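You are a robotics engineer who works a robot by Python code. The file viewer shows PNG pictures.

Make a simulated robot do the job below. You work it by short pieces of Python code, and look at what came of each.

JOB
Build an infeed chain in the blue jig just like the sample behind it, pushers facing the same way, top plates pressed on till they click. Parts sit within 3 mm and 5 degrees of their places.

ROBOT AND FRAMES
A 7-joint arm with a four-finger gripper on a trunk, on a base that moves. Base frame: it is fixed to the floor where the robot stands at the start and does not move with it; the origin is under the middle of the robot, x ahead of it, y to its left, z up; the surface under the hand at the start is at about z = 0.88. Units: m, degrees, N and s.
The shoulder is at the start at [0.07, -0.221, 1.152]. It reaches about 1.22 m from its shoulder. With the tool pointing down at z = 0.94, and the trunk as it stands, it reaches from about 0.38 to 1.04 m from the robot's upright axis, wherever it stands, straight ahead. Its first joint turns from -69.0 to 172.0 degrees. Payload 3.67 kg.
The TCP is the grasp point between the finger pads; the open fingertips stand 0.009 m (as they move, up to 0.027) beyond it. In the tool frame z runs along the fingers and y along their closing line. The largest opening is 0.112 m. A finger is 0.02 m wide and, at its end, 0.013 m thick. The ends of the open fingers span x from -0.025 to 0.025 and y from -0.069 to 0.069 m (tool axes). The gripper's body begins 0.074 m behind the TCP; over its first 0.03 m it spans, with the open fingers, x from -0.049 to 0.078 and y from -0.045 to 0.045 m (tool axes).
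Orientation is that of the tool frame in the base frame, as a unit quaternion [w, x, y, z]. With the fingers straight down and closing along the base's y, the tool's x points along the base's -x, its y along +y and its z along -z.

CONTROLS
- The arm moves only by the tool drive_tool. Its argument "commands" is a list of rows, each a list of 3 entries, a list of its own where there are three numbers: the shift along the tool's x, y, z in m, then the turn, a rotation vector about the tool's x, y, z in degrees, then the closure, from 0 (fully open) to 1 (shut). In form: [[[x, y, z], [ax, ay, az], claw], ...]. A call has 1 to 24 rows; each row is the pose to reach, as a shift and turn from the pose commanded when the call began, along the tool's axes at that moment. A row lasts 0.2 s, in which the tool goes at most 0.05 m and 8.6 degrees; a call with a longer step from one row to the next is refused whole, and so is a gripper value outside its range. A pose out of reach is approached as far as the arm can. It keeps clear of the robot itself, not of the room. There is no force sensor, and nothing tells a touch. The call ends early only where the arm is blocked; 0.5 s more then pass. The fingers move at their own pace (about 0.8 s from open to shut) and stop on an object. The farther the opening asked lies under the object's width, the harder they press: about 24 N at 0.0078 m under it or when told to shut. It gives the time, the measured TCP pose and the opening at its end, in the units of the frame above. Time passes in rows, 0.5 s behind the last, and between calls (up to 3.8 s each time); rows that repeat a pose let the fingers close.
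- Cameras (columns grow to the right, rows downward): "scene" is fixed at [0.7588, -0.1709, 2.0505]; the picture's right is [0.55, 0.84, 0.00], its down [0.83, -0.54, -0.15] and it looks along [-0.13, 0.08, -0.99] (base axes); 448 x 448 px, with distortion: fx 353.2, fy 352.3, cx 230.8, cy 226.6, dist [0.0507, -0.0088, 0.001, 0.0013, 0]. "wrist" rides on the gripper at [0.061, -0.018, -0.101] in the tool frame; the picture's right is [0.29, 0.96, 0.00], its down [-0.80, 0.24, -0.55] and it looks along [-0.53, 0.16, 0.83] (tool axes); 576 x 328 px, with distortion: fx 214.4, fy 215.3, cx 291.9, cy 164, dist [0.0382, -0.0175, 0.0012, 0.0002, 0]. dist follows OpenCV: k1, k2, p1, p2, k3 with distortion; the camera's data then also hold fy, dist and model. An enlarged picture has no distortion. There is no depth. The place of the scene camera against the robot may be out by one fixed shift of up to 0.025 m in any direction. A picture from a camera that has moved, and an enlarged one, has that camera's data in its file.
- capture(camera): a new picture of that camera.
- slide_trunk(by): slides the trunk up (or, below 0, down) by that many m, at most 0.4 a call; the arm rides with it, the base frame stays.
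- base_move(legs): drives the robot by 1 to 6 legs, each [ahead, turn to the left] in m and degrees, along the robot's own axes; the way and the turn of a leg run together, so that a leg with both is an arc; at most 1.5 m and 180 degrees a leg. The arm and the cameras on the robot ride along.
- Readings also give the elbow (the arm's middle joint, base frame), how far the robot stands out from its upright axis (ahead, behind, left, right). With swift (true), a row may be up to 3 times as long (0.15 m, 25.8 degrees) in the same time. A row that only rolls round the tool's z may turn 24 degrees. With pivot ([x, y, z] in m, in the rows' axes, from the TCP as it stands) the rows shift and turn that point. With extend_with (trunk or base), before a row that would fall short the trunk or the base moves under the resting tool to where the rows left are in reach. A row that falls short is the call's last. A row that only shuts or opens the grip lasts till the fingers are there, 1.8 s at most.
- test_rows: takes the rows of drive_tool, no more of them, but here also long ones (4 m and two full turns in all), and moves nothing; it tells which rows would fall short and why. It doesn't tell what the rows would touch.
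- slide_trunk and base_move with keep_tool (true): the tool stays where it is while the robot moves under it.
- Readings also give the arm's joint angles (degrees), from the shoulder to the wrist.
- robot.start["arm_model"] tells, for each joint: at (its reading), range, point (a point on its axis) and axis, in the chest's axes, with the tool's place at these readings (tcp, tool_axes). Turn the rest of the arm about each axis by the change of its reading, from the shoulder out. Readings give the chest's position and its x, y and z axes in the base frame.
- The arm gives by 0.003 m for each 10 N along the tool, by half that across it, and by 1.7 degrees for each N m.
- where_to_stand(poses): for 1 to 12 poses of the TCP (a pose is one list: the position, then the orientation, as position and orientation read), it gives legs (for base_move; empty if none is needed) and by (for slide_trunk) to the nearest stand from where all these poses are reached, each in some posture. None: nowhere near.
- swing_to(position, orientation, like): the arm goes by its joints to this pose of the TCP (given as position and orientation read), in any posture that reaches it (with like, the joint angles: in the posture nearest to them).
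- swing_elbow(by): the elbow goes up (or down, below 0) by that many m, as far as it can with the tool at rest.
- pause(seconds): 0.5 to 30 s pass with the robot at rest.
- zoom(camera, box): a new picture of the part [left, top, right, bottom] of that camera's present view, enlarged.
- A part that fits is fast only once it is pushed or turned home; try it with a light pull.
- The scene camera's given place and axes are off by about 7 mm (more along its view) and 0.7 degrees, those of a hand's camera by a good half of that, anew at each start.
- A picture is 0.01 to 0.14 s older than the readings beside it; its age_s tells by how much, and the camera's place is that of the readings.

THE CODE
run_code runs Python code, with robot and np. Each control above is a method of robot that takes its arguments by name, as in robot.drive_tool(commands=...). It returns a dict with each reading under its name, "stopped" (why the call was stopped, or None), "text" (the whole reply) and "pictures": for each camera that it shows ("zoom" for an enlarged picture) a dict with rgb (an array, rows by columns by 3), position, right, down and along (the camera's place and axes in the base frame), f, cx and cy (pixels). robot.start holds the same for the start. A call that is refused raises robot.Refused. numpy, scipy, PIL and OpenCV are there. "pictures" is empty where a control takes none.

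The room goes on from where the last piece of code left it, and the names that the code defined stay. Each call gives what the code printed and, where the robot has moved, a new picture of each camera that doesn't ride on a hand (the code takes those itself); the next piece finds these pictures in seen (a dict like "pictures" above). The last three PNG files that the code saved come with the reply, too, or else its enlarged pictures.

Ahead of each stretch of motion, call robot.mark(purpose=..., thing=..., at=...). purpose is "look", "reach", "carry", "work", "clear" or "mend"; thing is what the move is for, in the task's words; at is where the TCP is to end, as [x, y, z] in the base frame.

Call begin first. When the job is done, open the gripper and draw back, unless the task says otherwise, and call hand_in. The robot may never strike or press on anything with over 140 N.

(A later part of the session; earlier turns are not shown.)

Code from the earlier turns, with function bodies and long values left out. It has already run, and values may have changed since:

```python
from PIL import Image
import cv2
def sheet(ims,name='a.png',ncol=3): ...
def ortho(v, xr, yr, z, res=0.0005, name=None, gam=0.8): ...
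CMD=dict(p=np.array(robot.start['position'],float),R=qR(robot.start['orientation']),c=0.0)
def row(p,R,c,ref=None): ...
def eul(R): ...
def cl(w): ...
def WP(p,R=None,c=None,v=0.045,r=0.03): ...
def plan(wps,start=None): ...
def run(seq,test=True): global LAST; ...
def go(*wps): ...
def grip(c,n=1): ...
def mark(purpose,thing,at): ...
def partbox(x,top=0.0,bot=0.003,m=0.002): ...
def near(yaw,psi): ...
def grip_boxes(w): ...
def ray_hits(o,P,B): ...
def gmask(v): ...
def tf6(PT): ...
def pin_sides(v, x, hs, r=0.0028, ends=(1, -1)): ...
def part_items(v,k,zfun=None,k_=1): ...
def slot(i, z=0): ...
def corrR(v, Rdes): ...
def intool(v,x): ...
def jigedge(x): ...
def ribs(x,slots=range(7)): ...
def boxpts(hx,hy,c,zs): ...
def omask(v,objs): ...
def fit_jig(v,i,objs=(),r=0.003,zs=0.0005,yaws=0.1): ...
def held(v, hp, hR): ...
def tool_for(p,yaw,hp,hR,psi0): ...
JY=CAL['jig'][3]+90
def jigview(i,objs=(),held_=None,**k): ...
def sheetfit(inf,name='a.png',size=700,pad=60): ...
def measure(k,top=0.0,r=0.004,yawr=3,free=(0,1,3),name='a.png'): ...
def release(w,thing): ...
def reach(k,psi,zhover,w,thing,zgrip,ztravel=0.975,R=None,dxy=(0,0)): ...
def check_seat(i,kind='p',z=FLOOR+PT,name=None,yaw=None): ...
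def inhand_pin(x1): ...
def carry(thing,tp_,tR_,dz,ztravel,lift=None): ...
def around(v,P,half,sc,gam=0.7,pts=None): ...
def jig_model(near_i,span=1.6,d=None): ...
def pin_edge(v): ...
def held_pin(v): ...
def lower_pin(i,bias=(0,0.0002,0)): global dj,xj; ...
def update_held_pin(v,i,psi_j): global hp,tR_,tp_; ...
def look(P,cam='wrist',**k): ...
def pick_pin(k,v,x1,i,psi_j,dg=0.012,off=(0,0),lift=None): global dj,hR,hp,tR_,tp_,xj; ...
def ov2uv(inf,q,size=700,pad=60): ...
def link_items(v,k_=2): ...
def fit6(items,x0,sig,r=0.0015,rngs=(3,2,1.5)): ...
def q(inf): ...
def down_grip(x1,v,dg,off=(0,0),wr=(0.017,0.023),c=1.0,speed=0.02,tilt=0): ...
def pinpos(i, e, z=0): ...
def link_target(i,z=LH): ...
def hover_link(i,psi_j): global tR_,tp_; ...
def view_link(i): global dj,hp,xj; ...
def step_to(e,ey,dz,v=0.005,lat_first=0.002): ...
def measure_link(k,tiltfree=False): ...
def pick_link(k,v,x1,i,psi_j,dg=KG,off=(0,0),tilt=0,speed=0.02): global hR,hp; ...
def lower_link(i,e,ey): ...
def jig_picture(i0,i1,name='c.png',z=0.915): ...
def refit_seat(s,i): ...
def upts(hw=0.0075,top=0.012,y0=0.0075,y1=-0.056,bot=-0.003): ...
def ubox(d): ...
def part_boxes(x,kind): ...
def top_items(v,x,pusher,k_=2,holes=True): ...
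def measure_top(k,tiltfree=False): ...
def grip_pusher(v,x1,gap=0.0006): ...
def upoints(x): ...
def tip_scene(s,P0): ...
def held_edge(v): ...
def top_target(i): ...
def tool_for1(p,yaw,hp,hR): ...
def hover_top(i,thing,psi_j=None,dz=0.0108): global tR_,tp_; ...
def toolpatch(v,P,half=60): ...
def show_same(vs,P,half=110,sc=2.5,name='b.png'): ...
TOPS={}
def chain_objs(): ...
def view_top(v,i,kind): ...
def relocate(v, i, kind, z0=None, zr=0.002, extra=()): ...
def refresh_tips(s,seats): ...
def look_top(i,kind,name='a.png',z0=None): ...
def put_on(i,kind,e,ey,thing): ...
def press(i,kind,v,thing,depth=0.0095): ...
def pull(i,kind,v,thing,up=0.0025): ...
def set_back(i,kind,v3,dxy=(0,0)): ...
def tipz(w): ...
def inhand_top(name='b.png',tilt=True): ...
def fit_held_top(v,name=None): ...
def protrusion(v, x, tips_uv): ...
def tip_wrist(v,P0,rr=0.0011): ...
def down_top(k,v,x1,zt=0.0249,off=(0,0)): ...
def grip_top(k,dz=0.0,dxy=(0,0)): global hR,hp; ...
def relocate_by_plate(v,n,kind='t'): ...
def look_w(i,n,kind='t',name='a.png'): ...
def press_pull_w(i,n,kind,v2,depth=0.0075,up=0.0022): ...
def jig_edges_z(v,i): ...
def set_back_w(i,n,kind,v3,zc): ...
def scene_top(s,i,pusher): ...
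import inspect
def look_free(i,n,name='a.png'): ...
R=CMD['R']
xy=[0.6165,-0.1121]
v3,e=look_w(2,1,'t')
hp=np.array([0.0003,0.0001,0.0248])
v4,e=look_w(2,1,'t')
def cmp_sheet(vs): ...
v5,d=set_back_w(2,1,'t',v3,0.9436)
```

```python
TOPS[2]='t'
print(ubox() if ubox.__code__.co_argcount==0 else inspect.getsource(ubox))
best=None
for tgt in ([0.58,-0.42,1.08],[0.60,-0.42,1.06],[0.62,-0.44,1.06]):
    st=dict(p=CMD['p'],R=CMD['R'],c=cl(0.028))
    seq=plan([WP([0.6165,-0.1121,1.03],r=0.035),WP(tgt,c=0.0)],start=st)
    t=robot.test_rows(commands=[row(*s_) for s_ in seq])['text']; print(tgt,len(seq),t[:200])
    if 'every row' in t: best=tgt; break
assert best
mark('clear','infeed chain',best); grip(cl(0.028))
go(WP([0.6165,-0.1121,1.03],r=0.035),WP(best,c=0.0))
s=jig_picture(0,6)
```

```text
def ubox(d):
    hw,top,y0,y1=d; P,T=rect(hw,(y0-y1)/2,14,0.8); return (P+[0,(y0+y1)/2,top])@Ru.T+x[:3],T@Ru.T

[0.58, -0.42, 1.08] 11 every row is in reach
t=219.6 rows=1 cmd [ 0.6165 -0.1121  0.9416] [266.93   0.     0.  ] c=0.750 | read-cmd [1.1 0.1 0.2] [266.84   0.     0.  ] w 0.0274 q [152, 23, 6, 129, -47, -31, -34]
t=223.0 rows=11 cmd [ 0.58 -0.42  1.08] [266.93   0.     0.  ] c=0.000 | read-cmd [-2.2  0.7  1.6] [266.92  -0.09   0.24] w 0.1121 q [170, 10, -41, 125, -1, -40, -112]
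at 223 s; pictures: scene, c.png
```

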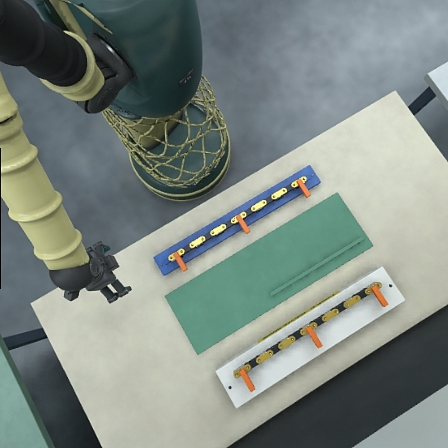

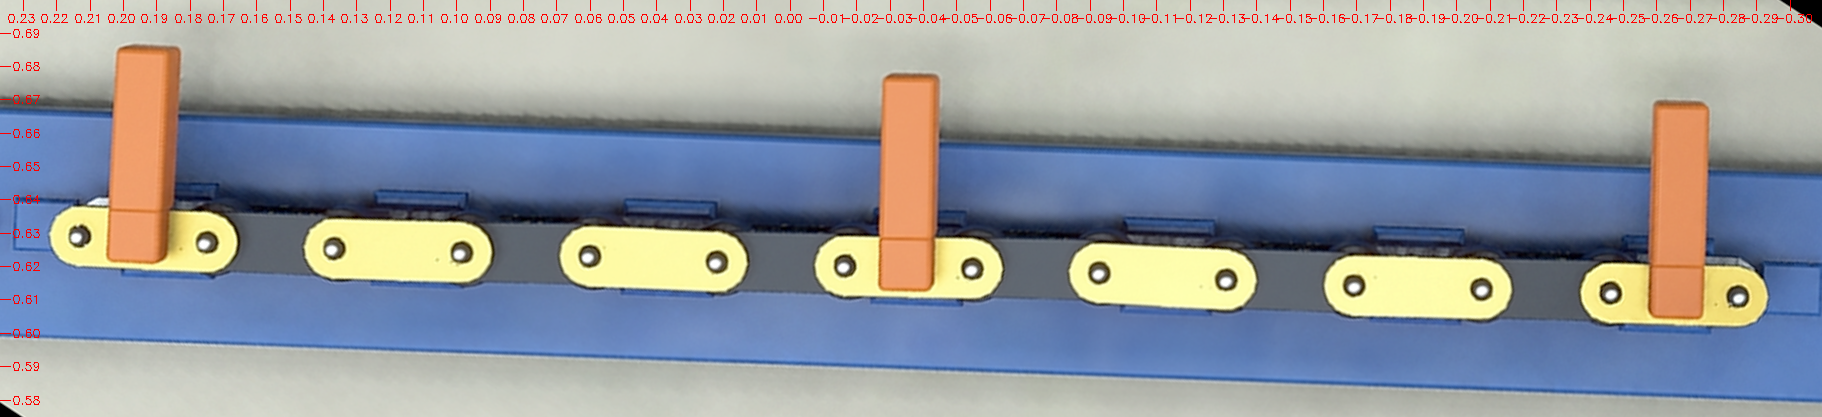

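```python
for i in range(7):
    x,inf=scene_top(s,i,TOPS[i]=='u')
    print(i,TOPS[i],'off mm',np.round((x[:2]-slot(i)[:2])*1e3,2),'yaw',round((x[3]-JY+90)%180-90,2),q(inf))
r1=robot.zoom(camera='scene',box=[140,150,420,430]); Image.fromarray(r1['pictures']['zoom']['rgb']).resize((1000,1000),Image.BICUBIC).save('a.png')
P=np.array([[a,b,0.90] for a in (0.98,1.16) for b in (-0.33,0.33)])
s2=look(P,'scene'); ortho(s2,(0.96,1.16),(-0.33,0.33),0.915,0.0004,'b.png')
print(robot.zoom(camera='scene',box=[200,250,420,420])['text'][:200])
```

```text
0 u off mm [ 0.28 -0.35] yaw 0.49 [(0.85, 0.2)]
1 t off mm [-0.28  0.16] yaw 0.43 [(1.0, 0.16)]
2 t off mm [0.2  0.36] yaw -1.1 [(1.0, 0.19)]
3 u off mm [0.18 0.24] yaw 0.81 [(0.89, 0.17)]
4 t off mm [-0.09  0.45] yaw -0.55 [(1.0, 0.16)]
5 t off mm [-0.31  0.7 ] yaw 0.23 [(1.0, 0.14)]
6 u off mm [0.26 0.7 ] yaw -0.85 [(0.89, 0.24)]
2.06 times; it has an f, cx and cy of its own
at 223 s; pictures: a.png, b.png
```

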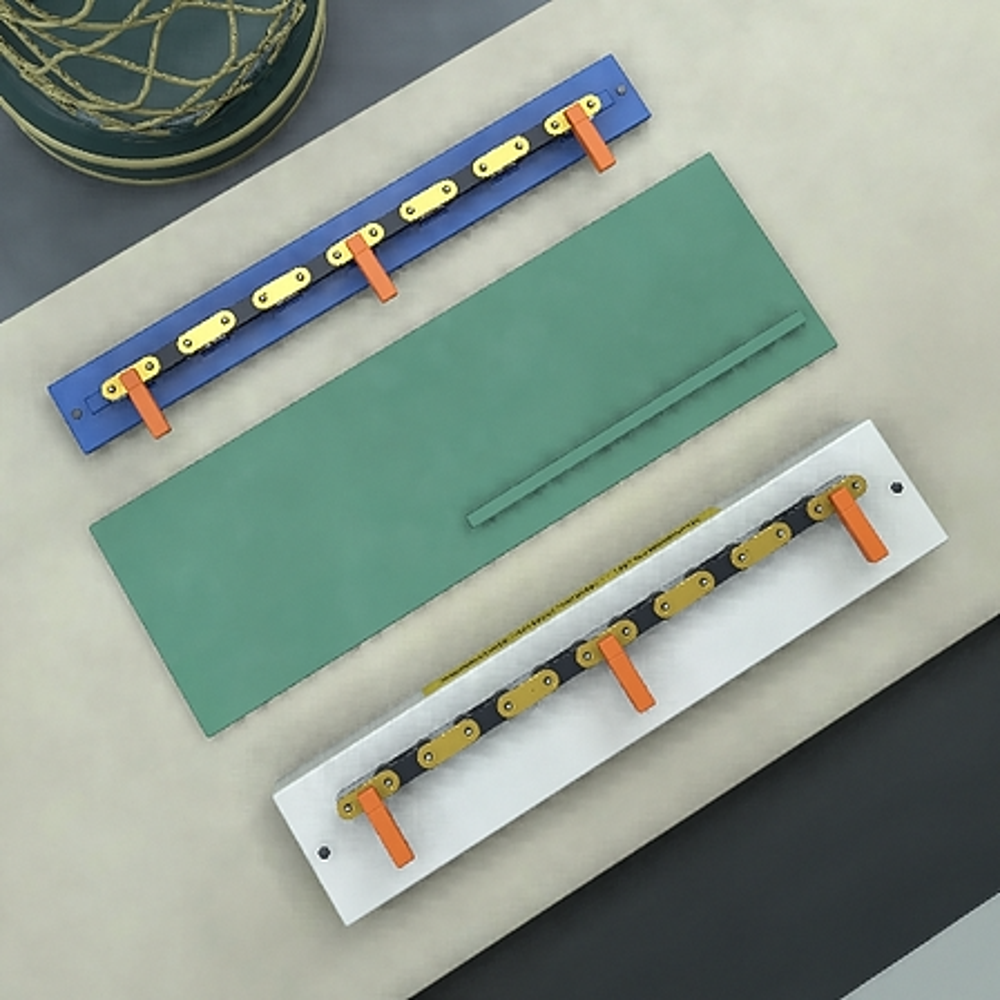

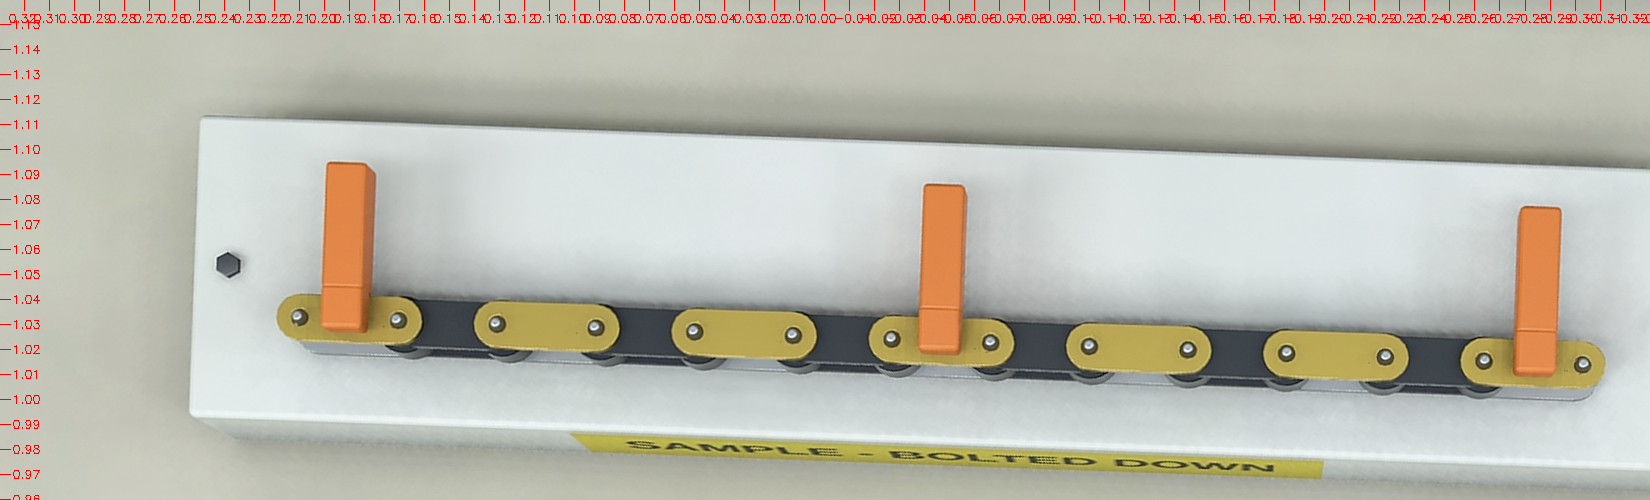

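Request:
hand_in()

```text
Handed in.
```

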